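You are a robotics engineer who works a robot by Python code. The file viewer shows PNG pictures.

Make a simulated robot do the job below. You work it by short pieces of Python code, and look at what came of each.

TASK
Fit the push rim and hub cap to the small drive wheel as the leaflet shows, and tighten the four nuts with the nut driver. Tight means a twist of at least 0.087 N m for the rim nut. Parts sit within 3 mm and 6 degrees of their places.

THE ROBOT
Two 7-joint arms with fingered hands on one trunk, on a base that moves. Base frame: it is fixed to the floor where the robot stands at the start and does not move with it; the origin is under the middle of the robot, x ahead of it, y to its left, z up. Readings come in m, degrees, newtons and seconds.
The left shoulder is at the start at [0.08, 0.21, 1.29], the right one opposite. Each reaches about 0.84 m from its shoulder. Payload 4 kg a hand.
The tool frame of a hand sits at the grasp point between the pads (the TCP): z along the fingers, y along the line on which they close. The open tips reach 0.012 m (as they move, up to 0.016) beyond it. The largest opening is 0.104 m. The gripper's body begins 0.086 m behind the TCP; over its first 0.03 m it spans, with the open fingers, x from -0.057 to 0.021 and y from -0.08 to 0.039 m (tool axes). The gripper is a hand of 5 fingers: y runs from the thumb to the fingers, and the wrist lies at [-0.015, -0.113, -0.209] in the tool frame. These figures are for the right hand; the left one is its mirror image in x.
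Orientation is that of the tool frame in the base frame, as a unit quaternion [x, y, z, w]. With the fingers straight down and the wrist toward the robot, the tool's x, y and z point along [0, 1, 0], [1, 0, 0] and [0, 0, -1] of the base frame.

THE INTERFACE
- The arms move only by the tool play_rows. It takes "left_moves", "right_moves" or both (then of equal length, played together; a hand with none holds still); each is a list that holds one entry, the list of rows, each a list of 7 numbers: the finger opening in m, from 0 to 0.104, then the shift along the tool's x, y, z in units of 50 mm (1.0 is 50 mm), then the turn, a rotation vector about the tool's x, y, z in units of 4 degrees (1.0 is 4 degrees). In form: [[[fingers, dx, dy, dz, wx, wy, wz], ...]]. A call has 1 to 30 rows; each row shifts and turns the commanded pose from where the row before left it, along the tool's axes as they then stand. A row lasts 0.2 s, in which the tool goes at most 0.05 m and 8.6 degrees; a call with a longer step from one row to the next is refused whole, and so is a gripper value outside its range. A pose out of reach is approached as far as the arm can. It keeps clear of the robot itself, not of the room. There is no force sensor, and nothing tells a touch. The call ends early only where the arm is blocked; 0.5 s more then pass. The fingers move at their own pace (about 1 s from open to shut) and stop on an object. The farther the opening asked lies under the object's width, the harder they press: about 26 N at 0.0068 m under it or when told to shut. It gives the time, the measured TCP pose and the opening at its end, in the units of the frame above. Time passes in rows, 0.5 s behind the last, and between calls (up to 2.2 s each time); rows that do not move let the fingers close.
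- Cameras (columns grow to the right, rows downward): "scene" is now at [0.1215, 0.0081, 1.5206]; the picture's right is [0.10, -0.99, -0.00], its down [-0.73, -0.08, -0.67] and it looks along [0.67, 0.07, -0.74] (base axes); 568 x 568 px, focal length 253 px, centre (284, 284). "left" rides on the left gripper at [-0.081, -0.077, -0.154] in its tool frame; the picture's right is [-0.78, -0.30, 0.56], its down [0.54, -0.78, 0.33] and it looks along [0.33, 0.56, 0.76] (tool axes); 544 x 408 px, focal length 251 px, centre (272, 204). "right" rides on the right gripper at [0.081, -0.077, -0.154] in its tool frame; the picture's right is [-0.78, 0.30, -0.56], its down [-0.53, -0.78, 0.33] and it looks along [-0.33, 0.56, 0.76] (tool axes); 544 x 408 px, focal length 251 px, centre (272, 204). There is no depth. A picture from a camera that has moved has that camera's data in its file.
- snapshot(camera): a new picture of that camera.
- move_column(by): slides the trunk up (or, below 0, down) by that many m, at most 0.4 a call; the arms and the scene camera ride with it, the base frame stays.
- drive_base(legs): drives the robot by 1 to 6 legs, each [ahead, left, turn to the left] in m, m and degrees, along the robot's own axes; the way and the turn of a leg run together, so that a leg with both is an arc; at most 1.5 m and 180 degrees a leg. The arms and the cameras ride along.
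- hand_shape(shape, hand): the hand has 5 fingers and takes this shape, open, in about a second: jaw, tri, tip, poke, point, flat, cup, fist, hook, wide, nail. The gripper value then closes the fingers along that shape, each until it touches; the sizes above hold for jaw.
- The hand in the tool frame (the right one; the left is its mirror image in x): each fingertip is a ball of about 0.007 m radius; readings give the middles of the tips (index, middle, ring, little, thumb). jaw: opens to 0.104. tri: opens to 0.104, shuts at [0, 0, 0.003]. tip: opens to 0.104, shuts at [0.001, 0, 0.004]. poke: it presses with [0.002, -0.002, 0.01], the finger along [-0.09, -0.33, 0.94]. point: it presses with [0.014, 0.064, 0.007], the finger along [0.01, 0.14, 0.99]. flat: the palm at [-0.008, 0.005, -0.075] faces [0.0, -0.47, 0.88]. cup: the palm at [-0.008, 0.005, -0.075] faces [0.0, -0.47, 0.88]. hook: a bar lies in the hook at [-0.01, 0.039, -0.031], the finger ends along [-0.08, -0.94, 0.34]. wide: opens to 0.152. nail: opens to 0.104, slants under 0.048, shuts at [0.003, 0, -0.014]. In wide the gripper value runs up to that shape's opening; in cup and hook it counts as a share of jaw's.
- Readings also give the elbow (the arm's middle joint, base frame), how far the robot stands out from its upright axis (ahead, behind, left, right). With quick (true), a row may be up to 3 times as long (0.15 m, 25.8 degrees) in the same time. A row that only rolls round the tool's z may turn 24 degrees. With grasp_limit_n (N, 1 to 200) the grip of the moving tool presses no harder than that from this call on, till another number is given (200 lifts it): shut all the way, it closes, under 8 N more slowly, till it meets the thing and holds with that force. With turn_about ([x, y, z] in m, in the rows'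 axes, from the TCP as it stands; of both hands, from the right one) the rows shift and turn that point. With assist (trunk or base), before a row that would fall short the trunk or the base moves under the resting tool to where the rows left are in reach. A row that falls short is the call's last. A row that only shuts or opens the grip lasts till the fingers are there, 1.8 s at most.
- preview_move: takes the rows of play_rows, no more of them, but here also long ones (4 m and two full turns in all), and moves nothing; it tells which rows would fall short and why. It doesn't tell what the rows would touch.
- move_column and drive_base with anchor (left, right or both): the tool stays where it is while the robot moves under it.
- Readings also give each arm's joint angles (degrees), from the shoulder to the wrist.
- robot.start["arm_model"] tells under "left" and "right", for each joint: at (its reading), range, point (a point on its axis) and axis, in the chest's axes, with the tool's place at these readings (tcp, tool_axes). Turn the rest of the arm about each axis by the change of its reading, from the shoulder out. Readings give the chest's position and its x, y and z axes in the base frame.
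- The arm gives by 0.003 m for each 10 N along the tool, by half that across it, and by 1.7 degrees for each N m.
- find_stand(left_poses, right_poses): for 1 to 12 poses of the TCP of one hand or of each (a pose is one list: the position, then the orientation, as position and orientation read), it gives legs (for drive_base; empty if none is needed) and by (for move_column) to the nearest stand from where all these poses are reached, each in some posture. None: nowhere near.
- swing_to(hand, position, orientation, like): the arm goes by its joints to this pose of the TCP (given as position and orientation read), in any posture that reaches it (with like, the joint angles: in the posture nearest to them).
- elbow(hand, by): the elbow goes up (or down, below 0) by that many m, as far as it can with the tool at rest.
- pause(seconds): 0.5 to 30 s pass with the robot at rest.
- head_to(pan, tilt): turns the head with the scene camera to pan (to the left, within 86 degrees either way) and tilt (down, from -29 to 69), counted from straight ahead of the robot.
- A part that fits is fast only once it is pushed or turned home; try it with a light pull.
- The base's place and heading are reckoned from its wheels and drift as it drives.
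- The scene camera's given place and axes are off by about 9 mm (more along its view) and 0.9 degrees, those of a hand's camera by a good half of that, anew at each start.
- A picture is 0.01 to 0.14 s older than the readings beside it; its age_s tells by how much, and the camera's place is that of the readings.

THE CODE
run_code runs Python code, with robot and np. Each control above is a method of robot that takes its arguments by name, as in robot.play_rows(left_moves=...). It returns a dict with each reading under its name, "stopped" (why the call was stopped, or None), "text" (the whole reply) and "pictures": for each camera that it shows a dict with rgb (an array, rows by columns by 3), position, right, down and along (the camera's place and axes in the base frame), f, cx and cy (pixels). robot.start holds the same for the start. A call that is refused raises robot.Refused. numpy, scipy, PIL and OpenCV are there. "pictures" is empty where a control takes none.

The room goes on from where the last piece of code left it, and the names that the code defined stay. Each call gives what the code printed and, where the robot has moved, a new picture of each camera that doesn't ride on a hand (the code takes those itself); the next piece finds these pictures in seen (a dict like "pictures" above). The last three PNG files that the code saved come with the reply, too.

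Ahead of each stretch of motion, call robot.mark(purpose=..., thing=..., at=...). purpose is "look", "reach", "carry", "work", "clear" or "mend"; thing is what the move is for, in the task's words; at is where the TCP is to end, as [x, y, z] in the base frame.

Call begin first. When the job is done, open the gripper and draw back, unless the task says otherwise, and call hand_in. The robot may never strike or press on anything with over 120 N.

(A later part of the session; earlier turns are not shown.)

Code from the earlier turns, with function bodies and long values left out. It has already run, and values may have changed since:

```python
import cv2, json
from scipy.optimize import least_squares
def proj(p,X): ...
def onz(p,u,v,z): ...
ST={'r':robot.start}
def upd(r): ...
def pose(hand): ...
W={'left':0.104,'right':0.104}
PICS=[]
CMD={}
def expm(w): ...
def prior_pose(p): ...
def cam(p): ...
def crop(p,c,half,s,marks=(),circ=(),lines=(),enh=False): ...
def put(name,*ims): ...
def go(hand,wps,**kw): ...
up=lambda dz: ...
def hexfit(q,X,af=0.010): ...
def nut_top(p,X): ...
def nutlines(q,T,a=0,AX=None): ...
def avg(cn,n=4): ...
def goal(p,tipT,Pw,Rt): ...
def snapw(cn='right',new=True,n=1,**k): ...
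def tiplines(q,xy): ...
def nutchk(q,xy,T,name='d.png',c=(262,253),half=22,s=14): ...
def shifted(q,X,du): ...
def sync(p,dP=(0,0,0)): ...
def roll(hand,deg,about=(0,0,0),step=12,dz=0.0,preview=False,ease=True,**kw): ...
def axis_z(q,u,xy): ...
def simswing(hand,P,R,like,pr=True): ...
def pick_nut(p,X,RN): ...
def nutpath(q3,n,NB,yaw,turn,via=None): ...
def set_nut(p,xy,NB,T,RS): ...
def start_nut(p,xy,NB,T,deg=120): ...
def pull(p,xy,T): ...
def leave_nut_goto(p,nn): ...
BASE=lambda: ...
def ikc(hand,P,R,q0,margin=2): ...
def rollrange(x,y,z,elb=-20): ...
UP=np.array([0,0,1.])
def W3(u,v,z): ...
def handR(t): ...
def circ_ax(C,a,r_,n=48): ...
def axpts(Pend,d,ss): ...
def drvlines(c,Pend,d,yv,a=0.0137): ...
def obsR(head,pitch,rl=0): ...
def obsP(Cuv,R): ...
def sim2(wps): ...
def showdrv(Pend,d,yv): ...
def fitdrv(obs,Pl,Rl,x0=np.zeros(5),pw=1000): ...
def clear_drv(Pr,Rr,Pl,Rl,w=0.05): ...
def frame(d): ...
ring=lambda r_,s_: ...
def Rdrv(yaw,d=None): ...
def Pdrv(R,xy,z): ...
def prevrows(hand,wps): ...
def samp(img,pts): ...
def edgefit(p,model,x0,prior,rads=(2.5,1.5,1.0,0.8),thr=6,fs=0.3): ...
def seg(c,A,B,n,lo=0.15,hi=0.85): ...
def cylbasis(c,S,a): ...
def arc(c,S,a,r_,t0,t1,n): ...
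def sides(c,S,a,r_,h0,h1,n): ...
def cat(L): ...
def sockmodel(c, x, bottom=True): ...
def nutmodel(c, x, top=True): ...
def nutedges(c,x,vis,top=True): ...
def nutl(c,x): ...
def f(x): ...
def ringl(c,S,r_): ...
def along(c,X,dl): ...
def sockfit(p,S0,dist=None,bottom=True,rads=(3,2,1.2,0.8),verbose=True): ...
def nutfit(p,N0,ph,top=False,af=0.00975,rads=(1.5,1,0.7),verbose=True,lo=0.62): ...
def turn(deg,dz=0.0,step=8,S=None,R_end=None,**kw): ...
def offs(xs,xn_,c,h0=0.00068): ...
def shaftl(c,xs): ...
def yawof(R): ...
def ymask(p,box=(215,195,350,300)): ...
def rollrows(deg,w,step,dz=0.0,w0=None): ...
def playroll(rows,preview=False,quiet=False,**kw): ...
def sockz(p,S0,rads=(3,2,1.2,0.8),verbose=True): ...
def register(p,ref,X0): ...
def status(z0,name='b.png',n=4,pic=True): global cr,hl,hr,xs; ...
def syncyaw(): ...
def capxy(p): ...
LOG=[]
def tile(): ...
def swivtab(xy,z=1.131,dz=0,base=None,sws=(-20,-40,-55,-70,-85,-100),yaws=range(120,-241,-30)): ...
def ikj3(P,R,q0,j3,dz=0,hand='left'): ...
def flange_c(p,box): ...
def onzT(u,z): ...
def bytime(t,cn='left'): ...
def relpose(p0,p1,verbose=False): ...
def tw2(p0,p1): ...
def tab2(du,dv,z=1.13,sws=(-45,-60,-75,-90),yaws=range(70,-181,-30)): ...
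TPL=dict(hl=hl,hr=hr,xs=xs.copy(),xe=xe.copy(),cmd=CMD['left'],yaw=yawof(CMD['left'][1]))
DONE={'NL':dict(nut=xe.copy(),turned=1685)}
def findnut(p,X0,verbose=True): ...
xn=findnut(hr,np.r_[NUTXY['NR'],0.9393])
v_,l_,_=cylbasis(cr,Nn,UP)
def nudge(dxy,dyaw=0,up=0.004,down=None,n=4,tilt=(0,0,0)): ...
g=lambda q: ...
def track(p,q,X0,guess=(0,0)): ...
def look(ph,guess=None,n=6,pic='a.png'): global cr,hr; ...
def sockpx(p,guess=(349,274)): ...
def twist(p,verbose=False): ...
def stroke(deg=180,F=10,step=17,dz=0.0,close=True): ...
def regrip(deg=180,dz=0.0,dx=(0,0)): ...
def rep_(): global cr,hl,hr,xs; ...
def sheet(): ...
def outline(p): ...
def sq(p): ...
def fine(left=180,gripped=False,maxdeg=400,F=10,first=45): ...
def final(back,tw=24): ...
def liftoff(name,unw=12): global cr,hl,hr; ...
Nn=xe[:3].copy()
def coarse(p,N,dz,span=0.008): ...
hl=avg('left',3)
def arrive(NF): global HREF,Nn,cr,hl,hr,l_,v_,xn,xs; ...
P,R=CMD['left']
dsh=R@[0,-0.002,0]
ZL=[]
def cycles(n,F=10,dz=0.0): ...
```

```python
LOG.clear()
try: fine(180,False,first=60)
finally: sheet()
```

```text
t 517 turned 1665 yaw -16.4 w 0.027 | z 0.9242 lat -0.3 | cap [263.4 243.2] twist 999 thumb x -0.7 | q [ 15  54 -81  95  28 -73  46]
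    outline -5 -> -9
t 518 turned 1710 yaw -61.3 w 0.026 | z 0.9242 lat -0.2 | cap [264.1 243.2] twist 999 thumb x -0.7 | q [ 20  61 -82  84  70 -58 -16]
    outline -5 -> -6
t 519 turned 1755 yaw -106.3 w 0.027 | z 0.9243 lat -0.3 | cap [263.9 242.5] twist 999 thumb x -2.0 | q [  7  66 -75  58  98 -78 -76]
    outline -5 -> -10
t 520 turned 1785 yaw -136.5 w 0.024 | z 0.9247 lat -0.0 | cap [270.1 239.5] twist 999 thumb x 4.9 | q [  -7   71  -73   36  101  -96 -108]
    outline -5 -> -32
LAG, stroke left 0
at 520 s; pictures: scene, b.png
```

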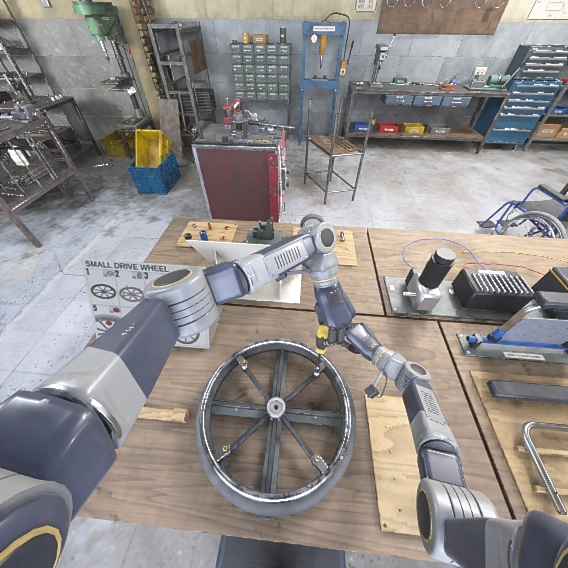

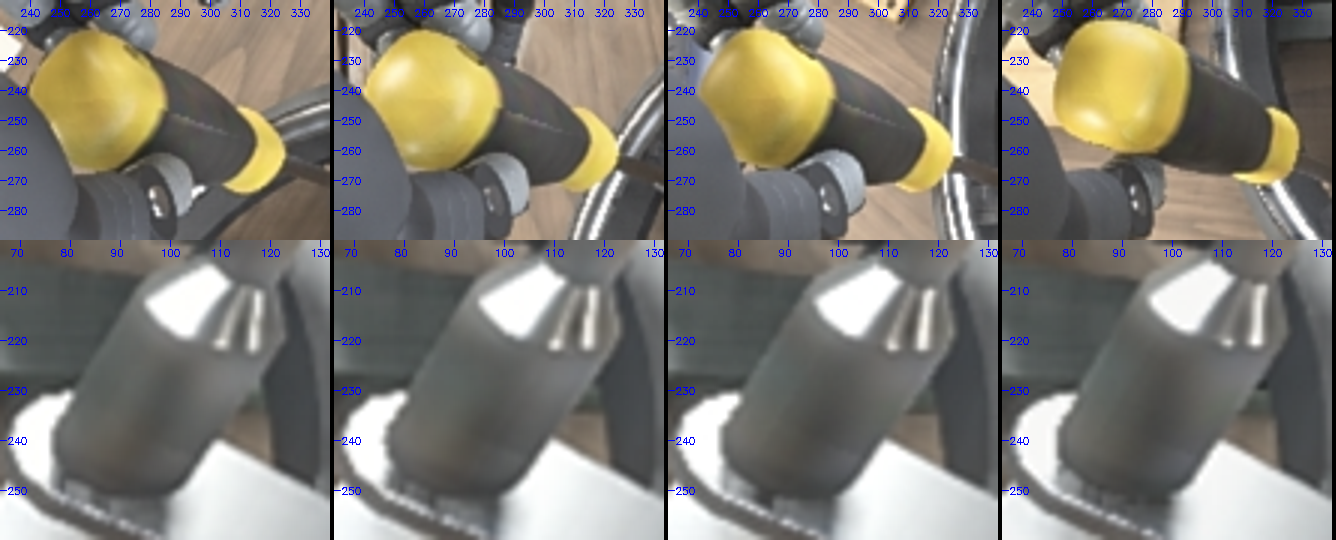

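```python
import inspect
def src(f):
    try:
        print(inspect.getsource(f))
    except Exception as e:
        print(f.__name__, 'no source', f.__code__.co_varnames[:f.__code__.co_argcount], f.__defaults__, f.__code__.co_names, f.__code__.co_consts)
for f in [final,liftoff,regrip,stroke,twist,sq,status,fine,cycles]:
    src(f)
```

```text
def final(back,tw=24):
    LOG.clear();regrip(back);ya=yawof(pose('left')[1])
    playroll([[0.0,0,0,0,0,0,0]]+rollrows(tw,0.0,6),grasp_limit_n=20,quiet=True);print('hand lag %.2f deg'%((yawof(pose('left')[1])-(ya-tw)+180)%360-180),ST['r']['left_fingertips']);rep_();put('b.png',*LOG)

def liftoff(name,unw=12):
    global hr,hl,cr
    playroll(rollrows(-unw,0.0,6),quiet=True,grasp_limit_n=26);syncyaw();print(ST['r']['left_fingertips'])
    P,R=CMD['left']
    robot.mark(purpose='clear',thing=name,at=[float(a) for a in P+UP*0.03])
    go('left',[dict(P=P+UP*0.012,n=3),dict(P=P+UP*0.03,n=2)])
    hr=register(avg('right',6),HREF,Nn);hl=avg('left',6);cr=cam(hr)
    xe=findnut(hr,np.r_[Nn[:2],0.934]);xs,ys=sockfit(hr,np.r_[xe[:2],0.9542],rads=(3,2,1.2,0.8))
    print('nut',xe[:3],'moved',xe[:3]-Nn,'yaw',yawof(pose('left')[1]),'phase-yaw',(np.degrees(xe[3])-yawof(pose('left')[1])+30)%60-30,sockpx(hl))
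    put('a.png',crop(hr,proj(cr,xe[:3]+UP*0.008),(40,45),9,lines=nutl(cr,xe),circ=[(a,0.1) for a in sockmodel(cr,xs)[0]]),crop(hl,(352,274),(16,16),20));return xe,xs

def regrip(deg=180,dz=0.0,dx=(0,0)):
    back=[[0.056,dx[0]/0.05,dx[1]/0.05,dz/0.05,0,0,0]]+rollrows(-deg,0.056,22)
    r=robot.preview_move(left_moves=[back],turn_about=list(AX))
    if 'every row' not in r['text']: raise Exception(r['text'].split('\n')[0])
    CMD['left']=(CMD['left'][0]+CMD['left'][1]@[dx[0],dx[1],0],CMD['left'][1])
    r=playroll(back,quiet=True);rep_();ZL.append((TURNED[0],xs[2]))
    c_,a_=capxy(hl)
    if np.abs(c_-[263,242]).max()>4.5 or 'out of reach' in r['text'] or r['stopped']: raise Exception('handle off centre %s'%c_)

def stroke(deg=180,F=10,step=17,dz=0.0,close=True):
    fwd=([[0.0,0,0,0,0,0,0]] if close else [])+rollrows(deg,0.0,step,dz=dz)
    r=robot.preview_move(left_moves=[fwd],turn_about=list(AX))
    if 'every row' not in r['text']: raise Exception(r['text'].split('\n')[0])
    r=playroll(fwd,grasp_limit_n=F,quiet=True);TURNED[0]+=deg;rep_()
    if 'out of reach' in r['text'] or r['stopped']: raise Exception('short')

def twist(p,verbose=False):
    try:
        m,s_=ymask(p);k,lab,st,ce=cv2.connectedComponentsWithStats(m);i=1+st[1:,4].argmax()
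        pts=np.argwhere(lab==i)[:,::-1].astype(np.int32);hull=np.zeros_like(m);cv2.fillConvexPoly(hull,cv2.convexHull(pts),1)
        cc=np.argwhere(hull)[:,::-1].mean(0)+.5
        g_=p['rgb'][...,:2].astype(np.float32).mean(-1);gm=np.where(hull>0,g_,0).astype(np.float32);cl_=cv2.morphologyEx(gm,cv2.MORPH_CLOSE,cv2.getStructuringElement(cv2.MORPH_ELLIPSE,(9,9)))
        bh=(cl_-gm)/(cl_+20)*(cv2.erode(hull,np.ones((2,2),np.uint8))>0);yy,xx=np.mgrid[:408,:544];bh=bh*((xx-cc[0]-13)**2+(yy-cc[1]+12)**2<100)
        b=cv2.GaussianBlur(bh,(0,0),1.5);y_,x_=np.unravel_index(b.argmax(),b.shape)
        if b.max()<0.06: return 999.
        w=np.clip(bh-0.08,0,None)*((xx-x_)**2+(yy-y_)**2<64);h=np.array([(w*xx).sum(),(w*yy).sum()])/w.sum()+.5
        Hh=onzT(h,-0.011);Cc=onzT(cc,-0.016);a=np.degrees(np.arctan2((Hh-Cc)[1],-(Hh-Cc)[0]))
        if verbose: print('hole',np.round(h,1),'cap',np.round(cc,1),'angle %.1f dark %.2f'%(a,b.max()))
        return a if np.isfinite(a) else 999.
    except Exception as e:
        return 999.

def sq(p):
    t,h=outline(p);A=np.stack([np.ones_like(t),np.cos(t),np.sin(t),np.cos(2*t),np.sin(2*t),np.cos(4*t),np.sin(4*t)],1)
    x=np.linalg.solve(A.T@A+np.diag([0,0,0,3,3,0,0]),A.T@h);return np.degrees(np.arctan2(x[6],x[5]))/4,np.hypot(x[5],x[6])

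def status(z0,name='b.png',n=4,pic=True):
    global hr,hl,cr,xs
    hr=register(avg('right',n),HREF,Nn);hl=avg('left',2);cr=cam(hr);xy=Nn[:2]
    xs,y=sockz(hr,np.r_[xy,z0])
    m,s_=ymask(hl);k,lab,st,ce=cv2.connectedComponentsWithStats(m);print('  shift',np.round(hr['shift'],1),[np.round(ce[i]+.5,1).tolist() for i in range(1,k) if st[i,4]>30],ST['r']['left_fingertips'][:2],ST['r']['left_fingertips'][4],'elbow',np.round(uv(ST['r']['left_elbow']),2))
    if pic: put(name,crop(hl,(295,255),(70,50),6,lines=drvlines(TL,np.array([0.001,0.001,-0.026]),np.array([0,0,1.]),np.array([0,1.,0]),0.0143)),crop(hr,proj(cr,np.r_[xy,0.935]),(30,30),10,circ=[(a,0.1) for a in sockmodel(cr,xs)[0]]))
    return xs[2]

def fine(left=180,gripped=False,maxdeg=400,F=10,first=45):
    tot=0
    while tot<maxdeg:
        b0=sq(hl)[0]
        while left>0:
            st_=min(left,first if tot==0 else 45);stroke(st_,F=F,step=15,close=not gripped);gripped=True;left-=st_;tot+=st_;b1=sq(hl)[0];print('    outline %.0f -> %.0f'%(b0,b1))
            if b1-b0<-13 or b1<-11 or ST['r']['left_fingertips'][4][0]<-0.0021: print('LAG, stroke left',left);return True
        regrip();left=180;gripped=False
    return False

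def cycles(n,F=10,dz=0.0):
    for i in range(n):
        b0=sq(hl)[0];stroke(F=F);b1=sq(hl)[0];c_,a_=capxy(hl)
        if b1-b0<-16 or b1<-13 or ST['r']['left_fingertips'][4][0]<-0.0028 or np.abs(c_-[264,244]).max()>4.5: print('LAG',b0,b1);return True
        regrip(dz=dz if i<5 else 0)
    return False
at 520 s; pictures: none, as the robot has not moved
```

```python
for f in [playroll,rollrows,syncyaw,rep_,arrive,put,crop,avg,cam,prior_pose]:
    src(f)
print(ZL)
hl=avg('left',4);hr0=avg('right',4)
print(capxy(hl),sq(hl),twist(hl,True),ST['r']['left_fingertips'],yawof(pose('left')[1]))
put('a.png',crop(hl,(280,245),(110,90),5))
put('b.png',crop(hr0,(272,204),(272,204),2))
```

```text
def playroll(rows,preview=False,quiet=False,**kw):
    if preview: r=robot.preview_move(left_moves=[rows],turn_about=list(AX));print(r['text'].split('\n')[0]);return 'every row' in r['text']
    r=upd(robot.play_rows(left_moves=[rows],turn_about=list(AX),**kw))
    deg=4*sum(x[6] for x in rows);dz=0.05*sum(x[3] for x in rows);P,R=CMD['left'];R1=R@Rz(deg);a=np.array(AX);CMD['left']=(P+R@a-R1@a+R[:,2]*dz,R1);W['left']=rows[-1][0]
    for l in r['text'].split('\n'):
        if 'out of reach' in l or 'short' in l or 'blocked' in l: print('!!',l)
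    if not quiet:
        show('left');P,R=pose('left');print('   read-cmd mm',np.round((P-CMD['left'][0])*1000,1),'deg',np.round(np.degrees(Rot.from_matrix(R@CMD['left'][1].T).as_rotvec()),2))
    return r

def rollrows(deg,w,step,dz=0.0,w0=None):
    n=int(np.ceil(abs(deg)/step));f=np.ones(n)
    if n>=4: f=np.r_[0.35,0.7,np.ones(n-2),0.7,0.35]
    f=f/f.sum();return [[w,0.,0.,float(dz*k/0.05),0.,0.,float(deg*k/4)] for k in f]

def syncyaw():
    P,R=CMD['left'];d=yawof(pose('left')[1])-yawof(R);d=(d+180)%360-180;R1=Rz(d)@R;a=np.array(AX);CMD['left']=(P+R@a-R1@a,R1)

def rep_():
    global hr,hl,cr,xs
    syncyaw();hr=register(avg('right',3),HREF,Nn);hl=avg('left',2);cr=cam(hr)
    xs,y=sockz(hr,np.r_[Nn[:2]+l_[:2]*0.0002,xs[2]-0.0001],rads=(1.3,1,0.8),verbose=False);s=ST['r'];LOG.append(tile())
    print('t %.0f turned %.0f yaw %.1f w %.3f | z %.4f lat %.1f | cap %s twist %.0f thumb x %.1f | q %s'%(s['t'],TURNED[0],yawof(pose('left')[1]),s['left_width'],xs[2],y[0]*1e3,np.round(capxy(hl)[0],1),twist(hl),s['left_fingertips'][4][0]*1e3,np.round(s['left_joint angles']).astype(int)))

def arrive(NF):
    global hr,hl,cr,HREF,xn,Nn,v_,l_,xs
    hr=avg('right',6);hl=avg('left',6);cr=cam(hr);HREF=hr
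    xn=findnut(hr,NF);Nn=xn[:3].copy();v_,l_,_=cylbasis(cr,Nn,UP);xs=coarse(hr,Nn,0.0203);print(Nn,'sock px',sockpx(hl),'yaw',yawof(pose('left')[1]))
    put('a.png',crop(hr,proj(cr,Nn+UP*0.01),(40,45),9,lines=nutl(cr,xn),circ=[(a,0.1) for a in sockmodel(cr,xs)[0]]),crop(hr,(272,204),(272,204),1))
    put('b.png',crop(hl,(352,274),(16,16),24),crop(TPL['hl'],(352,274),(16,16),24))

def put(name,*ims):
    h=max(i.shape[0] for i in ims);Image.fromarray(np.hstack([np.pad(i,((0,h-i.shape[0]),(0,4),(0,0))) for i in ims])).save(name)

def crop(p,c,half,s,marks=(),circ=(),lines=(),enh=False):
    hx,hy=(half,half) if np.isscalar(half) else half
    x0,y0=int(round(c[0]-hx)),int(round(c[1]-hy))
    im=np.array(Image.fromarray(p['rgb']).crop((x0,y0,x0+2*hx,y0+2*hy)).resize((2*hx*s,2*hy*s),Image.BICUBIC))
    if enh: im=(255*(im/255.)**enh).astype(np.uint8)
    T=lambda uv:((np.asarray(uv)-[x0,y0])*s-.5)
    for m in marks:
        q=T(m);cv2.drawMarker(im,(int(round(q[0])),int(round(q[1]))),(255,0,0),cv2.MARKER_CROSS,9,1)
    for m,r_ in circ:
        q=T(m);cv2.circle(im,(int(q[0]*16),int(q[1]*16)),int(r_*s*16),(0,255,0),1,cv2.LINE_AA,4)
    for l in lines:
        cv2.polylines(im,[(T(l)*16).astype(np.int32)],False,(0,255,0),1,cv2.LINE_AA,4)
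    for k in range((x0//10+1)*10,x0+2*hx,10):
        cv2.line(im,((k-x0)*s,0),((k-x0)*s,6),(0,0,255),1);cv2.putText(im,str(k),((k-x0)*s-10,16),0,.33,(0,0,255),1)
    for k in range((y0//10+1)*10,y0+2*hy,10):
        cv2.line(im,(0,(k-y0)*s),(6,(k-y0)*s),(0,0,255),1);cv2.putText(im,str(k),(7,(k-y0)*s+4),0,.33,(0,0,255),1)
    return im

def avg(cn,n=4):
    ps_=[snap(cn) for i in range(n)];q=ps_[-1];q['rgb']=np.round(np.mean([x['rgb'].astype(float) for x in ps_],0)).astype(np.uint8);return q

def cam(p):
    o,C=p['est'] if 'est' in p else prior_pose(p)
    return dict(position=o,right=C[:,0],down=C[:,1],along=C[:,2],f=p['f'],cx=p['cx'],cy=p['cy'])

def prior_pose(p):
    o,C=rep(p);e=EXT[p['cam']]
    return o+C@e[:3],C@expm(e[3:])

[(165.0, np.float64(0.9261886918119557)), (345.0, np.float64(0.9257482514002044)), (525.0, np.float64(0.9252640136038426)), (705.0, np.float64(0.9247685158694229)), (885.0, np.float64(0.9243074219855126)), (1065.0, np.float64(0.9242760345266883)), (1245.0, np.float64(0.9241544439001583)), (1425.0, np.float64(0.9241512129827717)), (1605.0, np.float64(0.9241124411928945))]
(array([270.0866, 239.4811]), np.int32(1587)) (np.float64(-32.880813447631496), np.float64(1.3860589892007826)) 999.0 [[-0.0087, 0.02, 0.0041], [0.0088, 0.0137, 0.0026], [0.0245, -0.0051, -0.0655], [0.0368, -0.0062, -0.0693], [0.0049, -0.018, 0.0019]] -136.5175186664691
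at 520 s; pictures: a.png, b.png
```

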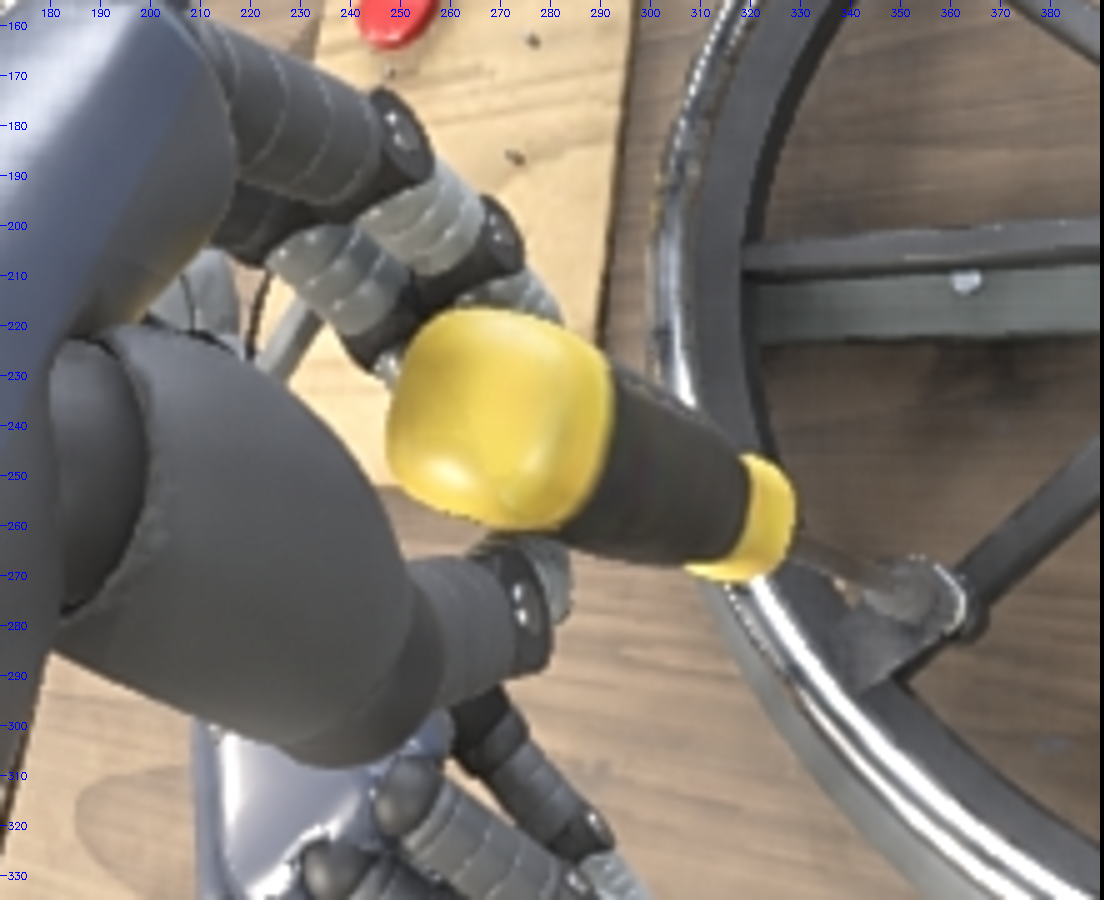

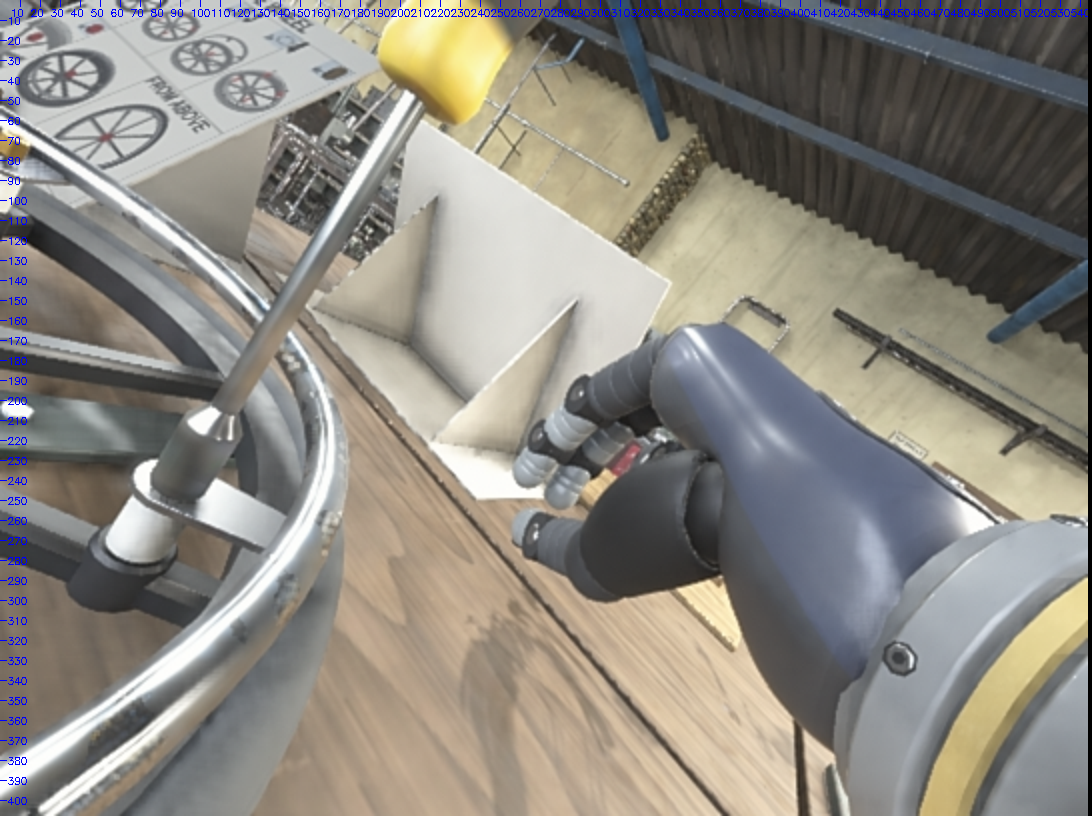

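```python
robot.mark(purpose='work',thing='far-right nut',at=[float(a) for a in CMD['left'][0]])
LOG.clear()
try:
    regrip(45)
except Exception as e: print('EXC',e)
print(sq(hl),twist(hl,True),capxy(hl))
put('a.png',crop(hl,(280,245),(110,90),5))
```

```text
t 522 turned 1785 yaw -91.5 w 0.056 | z 0.9240 lat -0.3 | cap [262.6 240.8] twist 32 thumb x -0.2 | q [ 13  64 -77  68  92 -70 -59]
hole [275.4 226.8] cap [262.6 240.7] angle 31.6 dark 0.23
(np.float64(5.998471561548941), np.float64(0.8449264446061697)) 31.594327065429617 (array([262.5715, 240.7599]), np.int32(1539))
at 522 s; pictures: scene, a.png
```

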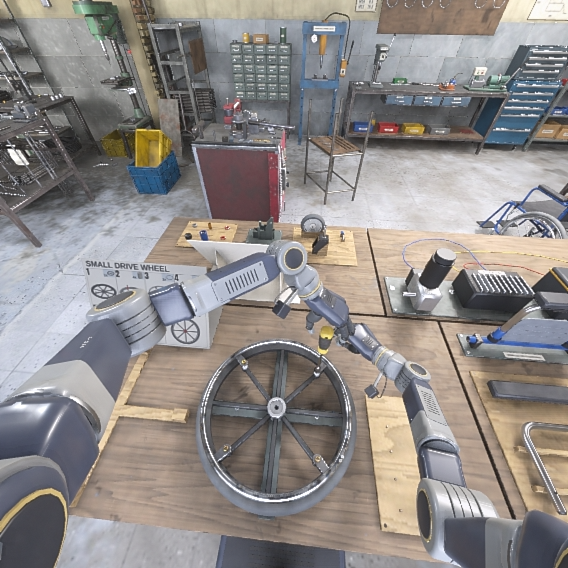

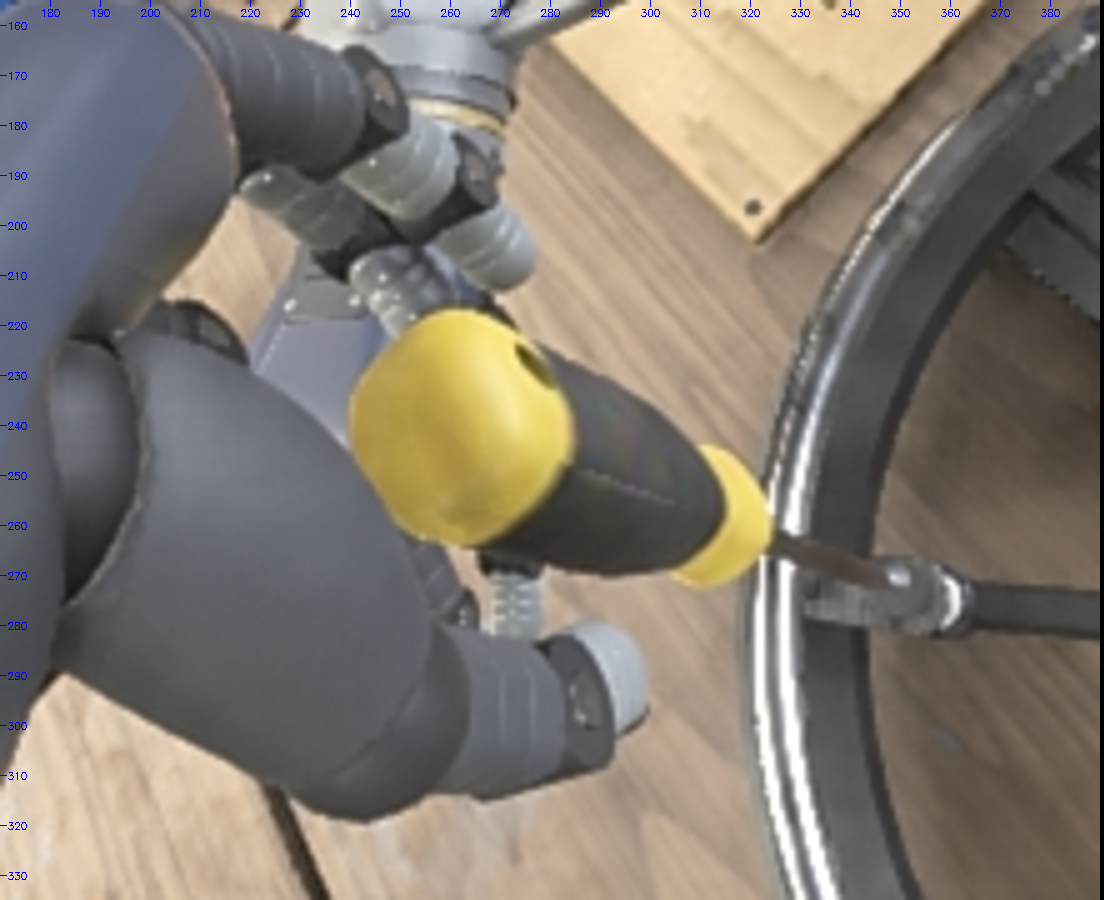

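```python
ya=yawof(pose('left')[1]);tw=28
playroll([[0.0,0,0,0,0,0,0]]+rollrows(tw,0.0,6),grasp_limit_n=20,quiet=True);print('hand lag %.2f deg'%((yawof(pose('left')[1])-(ya-tw)+180)%360-180),ST['r']['left_fingertips']);rep_();print(sq(hl))
put('a.png',crop(hl,(280,245),(110,90),5))
```

```text
hand lag 0.42 deg [[-0.0084, 0.0192, 0.004], [0.0091, 0.0158, 0.0032], [0.0252, -0.0055, -0.0656], [0.0382, -0.006, -0.0701], [-0.0035, -0.0223, 0.0027]]
t 526 turned 1785 yaw -119.1 w 0.024 | z 0.9242 lat -0.3 | cap [264.4 241.9] twist 48 thumb x -3.5 | q [  1  69 -74  49 101 -86 -89]
(np.float64(-6.947765298395524), np.float64(1.194102101015608))
at 526 s; pictures: scene, a.png
```

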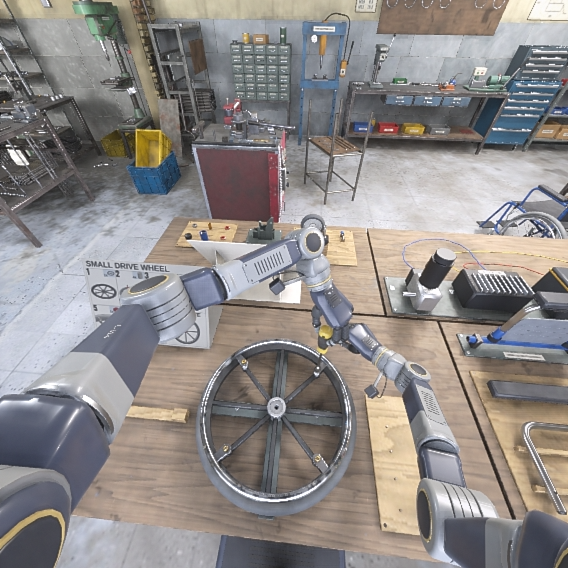

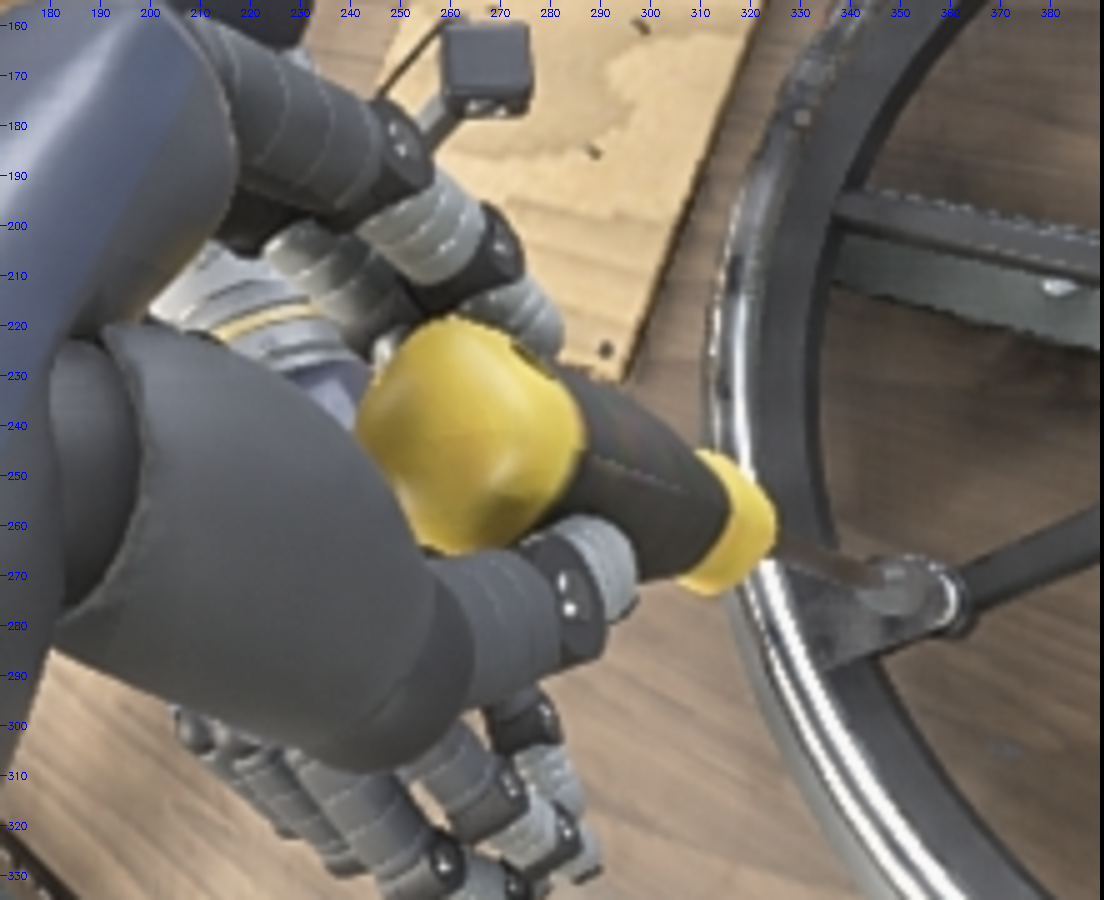

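```python
ya=yawof(pose('left')[1]);tw=5
playroll(rollrows(tw,0.0,3),grasp_limit_n=20,quiet=True);print('hand lag %.2f deg'%((yawof(pose('left')[1])-(ya-tw)+180)%360-180),ST['r']['left_fingertips']);rep_();print(sq(hl))
put('a.png',crop(hl,(280,245),(110,90),5))
```

```text
hand lag -0.01 deg [[-0.0084, 0.0192, 0.004], [0.0087, 0.0177, 0.0039], [0.0252, -0.0055, -0.0656], [0.0382, -0.006, -0.0701], [-0.001, -0.0212, 0.0031]]
t 527 turned 1785 yaw -124.1 w 0.024 | z 0.9242 lat -0.3 | cap [262.7 242.6] twist 40 thumb x -1.0 | q [ -1  69 -74  45 101 -89 -95]
(np.float64(-1.901448556839931), np.float64(1.066596101254464))
at 527 s; pictures: scene, a.png
```

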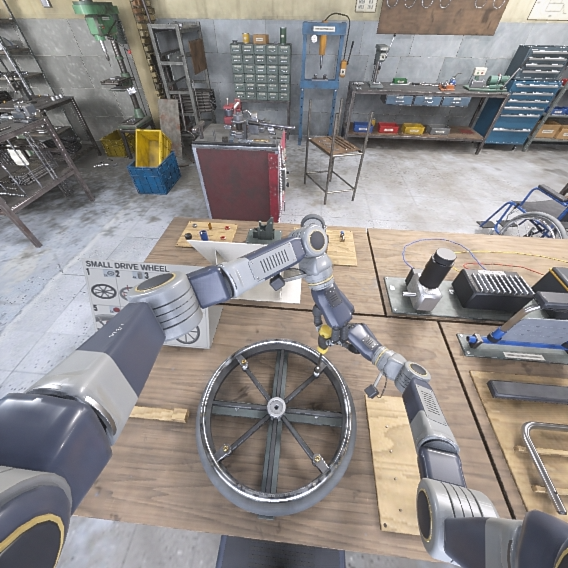

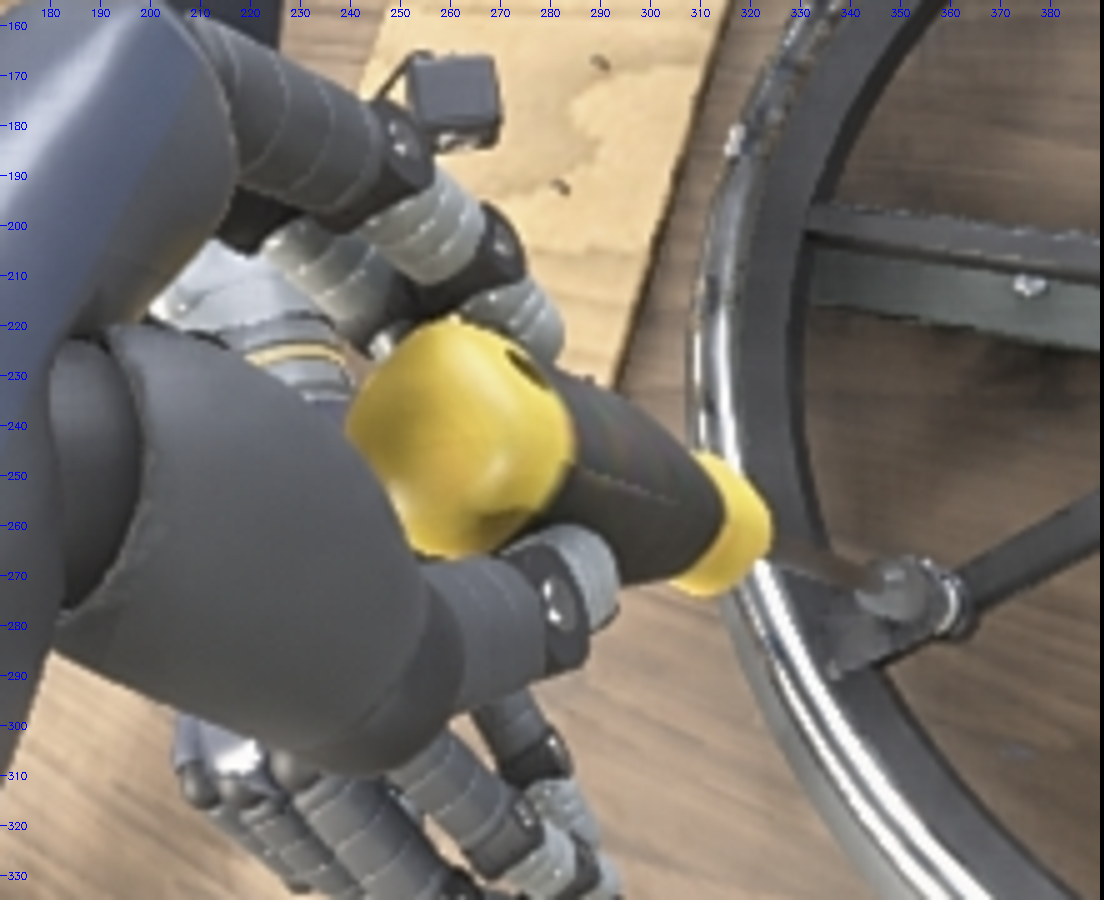

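```python
ya=yawof(pose('left')[1]);tw=12
print(playroll(rollrows(tw,0.0,4),preview=True))
playroll(rollrows(tw,0.0,4),grasp_limit_n=20,quiet=True);print('hand lag %.2f deg'%((yawof(pose('left')[1])-(ya-tw)+180)%360-180),ST['r']['left_fingertips']);rep_();print(sq(hl))
put('a.png',crop(hl,(280,245),(110,90),5))
put('b.png',*LOG)
```

```text
every row is in reach
True
hand lag 0.18 deg [[-0.0101, 0.018, 0.0043], [0.0087, 0.0177, 0.0039], [0.0252, -0.0055, -0.0656], [0.0382, -0.006, -0.0701], [-0.0003, -0.022, 0.003]]
t 528 turned 1785 yaw -135.9 w 0.023 | z 0.9243 lat -0.1 | cap [262.4 243. ] twist 43 thumb x -0.3 | q [  -7   71  -74   37  101  -96 -107]
(np.float64(-6.009004338722918), np.float64(0.8170421076436911))
at 527 s; pictures: scene, a.png, b.png
```

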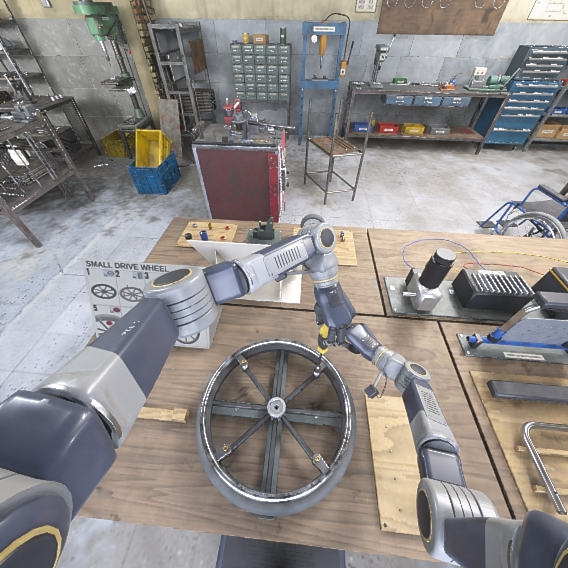

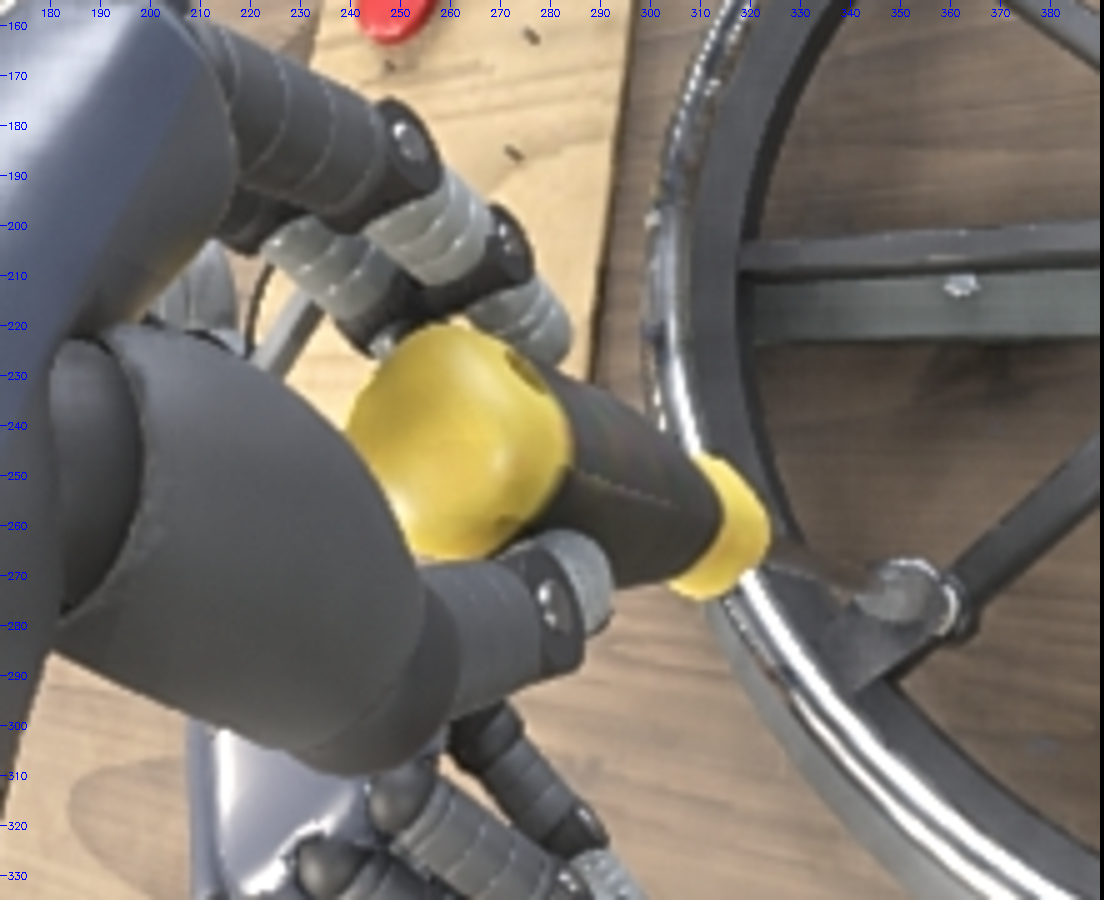

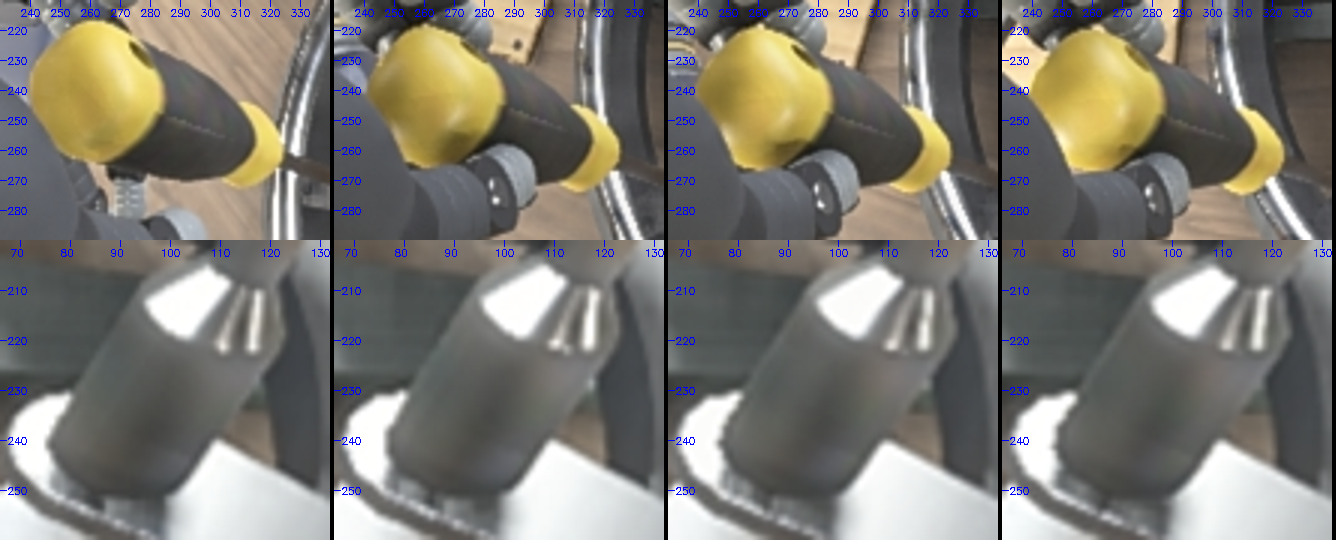

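```python
def relmotion(pa,pb,verbose=True):
    c=cam(pa);ga=cv2.cvtColor(pa['rgb'],cv2.COLOR_RGB2GRAY);gb=cv2.cvtColor(pb['rgb'],cv2.COLOR_RGB2GRAY)
    im=cv2.GaussianBlur(pa['rgb'].astype(np.float32),(0,0),2);wood=((im[...,0]-im[...,2])/(im[...,0]+10)>0.15)&((im[...,0]-im[...,2])/(im[...,0]+10)<0.45)
    m=cv2.erode(wood.astype(np.uint8),np.ones((15,15),np.uint8));m[:10]=0;m[-10:]=0;m[:,:10]=0;m[:,-10:]=0
    p0=cv2.goodFeaturesToTrack(ga,400,0.003,7,mask=m,blockSize=7)
    nrm=lambda g:np.clip(128+4*(g.astype(np.float32)-cv2.GaussianBlur(g.astype(np.float32),(0,0),6)),0,255).astype(np.uint8)
    p1,st,er=cv2.calcOpticalFlowPyrLK(nrm(ga),nrm(gb),p0,None,winSize=(17,17),maxLevel=2,criteria=(3,40,0.001))
    k=st[:,0]==1;p0=p0[k,0]+.5;p1=p1[k,0]+.5
    X=np.array([onz(c,*q,0.856) for q in p0]);k=np.linalg.norm(X-c['position'],axis=1)<0.9;X=X[k];p1=p1[k]
    P0=np.array(pose('left')[0])
    def f(x): return (proj(c,(X-P0-x[:3])@expm(x[3:])+P0)-p1).ravel()
    s=least_squares(f,np.zeros(6),loss='cauchy',f_scale=0.15,x_scale=1e-3);r=s.fun.reshape(-1,2)
    cov=np.linalg.inv(s.jac.T@s.jac)*np.median(r**2)*2.2
    if verbose: print('n',len(X),'hand moved mm',np.round(s.x[:3]*1e3,2),'deg',np.round(np.degrees(s.x[3:]),3),'+-',np.round(np.degrees(np.sqrt(np.diag(cov)))[3:],3),'res',np.median(abs(r)).round(3))
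    return s.x
pa=avg('left',10);qa=np.array(ST['r']['left_joint angles']);ya=yawof(pose('left')[1])
playroll([[0.04,0,0,0,0,0,0]],quiet=True)
pb=avg('left',10);qb=np.array(ST['r']['left_joint angles']);print(qb-qa,yawof(pose('left')[1])-ya,ST['r']['left_fingertips'])
relmotion(pa,pb);rep_();print(sq(hl))
put('a.png',crop(pa,(272,204),(272,204),1),crop(pb,(272,204),(272,204),1))
put('b.png',crop(hl,(280,245),(110,90),5))
```

```text
[-0.3  0.1  0.  -0.3 -0.1 -0.3 -0.5] -0.6167926462155435 [[-0.0082, 0.0272, 0.0029], [0.0099, 0.0269, 0.0041], [0.0252, -0.0062, -0.0574], [0.0356, -0.0086, -0.0623], [-0.0003, -0.0282, 0.0034]]
n 113 hand moved mm [ 0.14 -0.01 -0.27] deg [ 0.085 -0.037 -0.635] +- [0.017 0.013 0.005] res 0.065
t 529 turned 1785 yaw -136.5 w 0.040 | z 0.9240 lat -0.2 | cap [261.3 240.5] twist 47 thumb x -0.3 | q [  -7   72  -74   36  101  -96 -108]
(np.float64(-4.784074912094679), np.float64(1.1932323371962141))
at 529 s; pictures: scene, a.png, b.png
```

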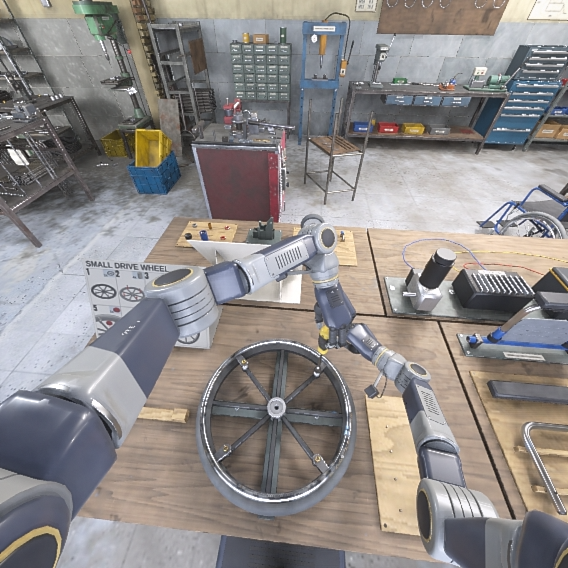

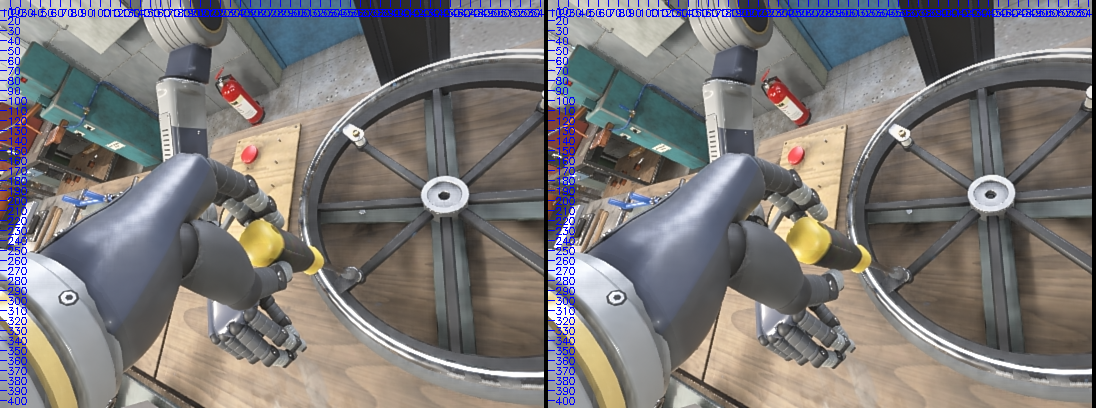

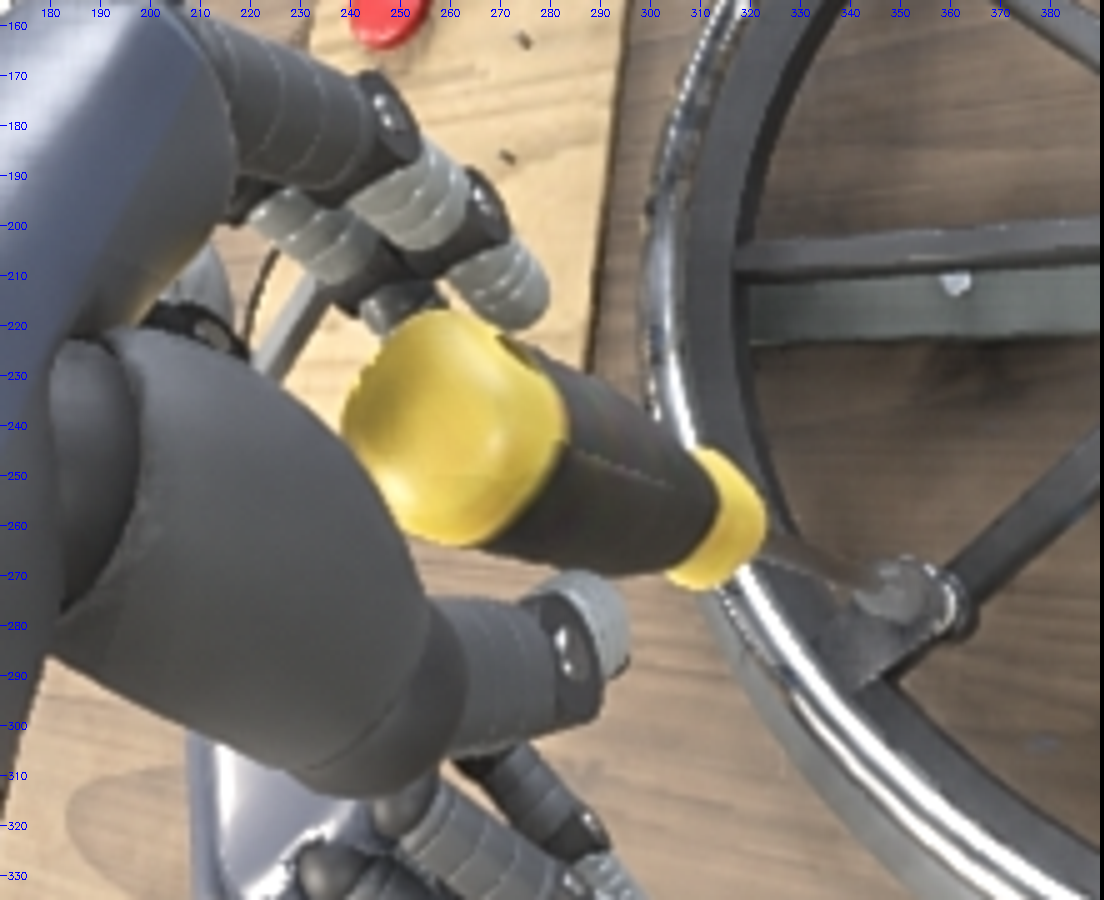

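```python
print(twist(TPL['hl'],True),sq(TPL['hl']),capxy(TPL['hl']),TPL.keys())
put('a.png',crop(TPL['hl'],(280,245),(110,90),5))
print(DONE)
L=[(i,p['cam'],round(p.get('t',0),1)) for i,p in enumerate(PICS) if p['cam']=='left'] if isinstance(PICS,list) else list(PICS.keys())[-5:]
print(len(PICS),L[-5:])
```

```text
999.0 (np.float64(13.658739878445589), np.float64(0.19907827669311445)) (array([265.1299, 243.7762]), np.int32(1405)) dict_keys(['hl', 'hr', 'xs', 'xe', 'cmd', 'yaw'])
{'NL': {'nut': array([ 0.6936,  0.0967,  0.9341, -0.6553,  0.0098,  0.0101]), 'turned': 1685}, 'NR': {'nut': array([ 0.7465, -0.1246,  0.9342, -0.4695,  0.0098,  0.0101]), 'turned': 1700}}
951 [(943, 'left', 0), (944, 'left', 0), (945, 'left', 0), (949, 'left', 0), (950, 'left', 0)]
at 529 s; pictures: a.png
```

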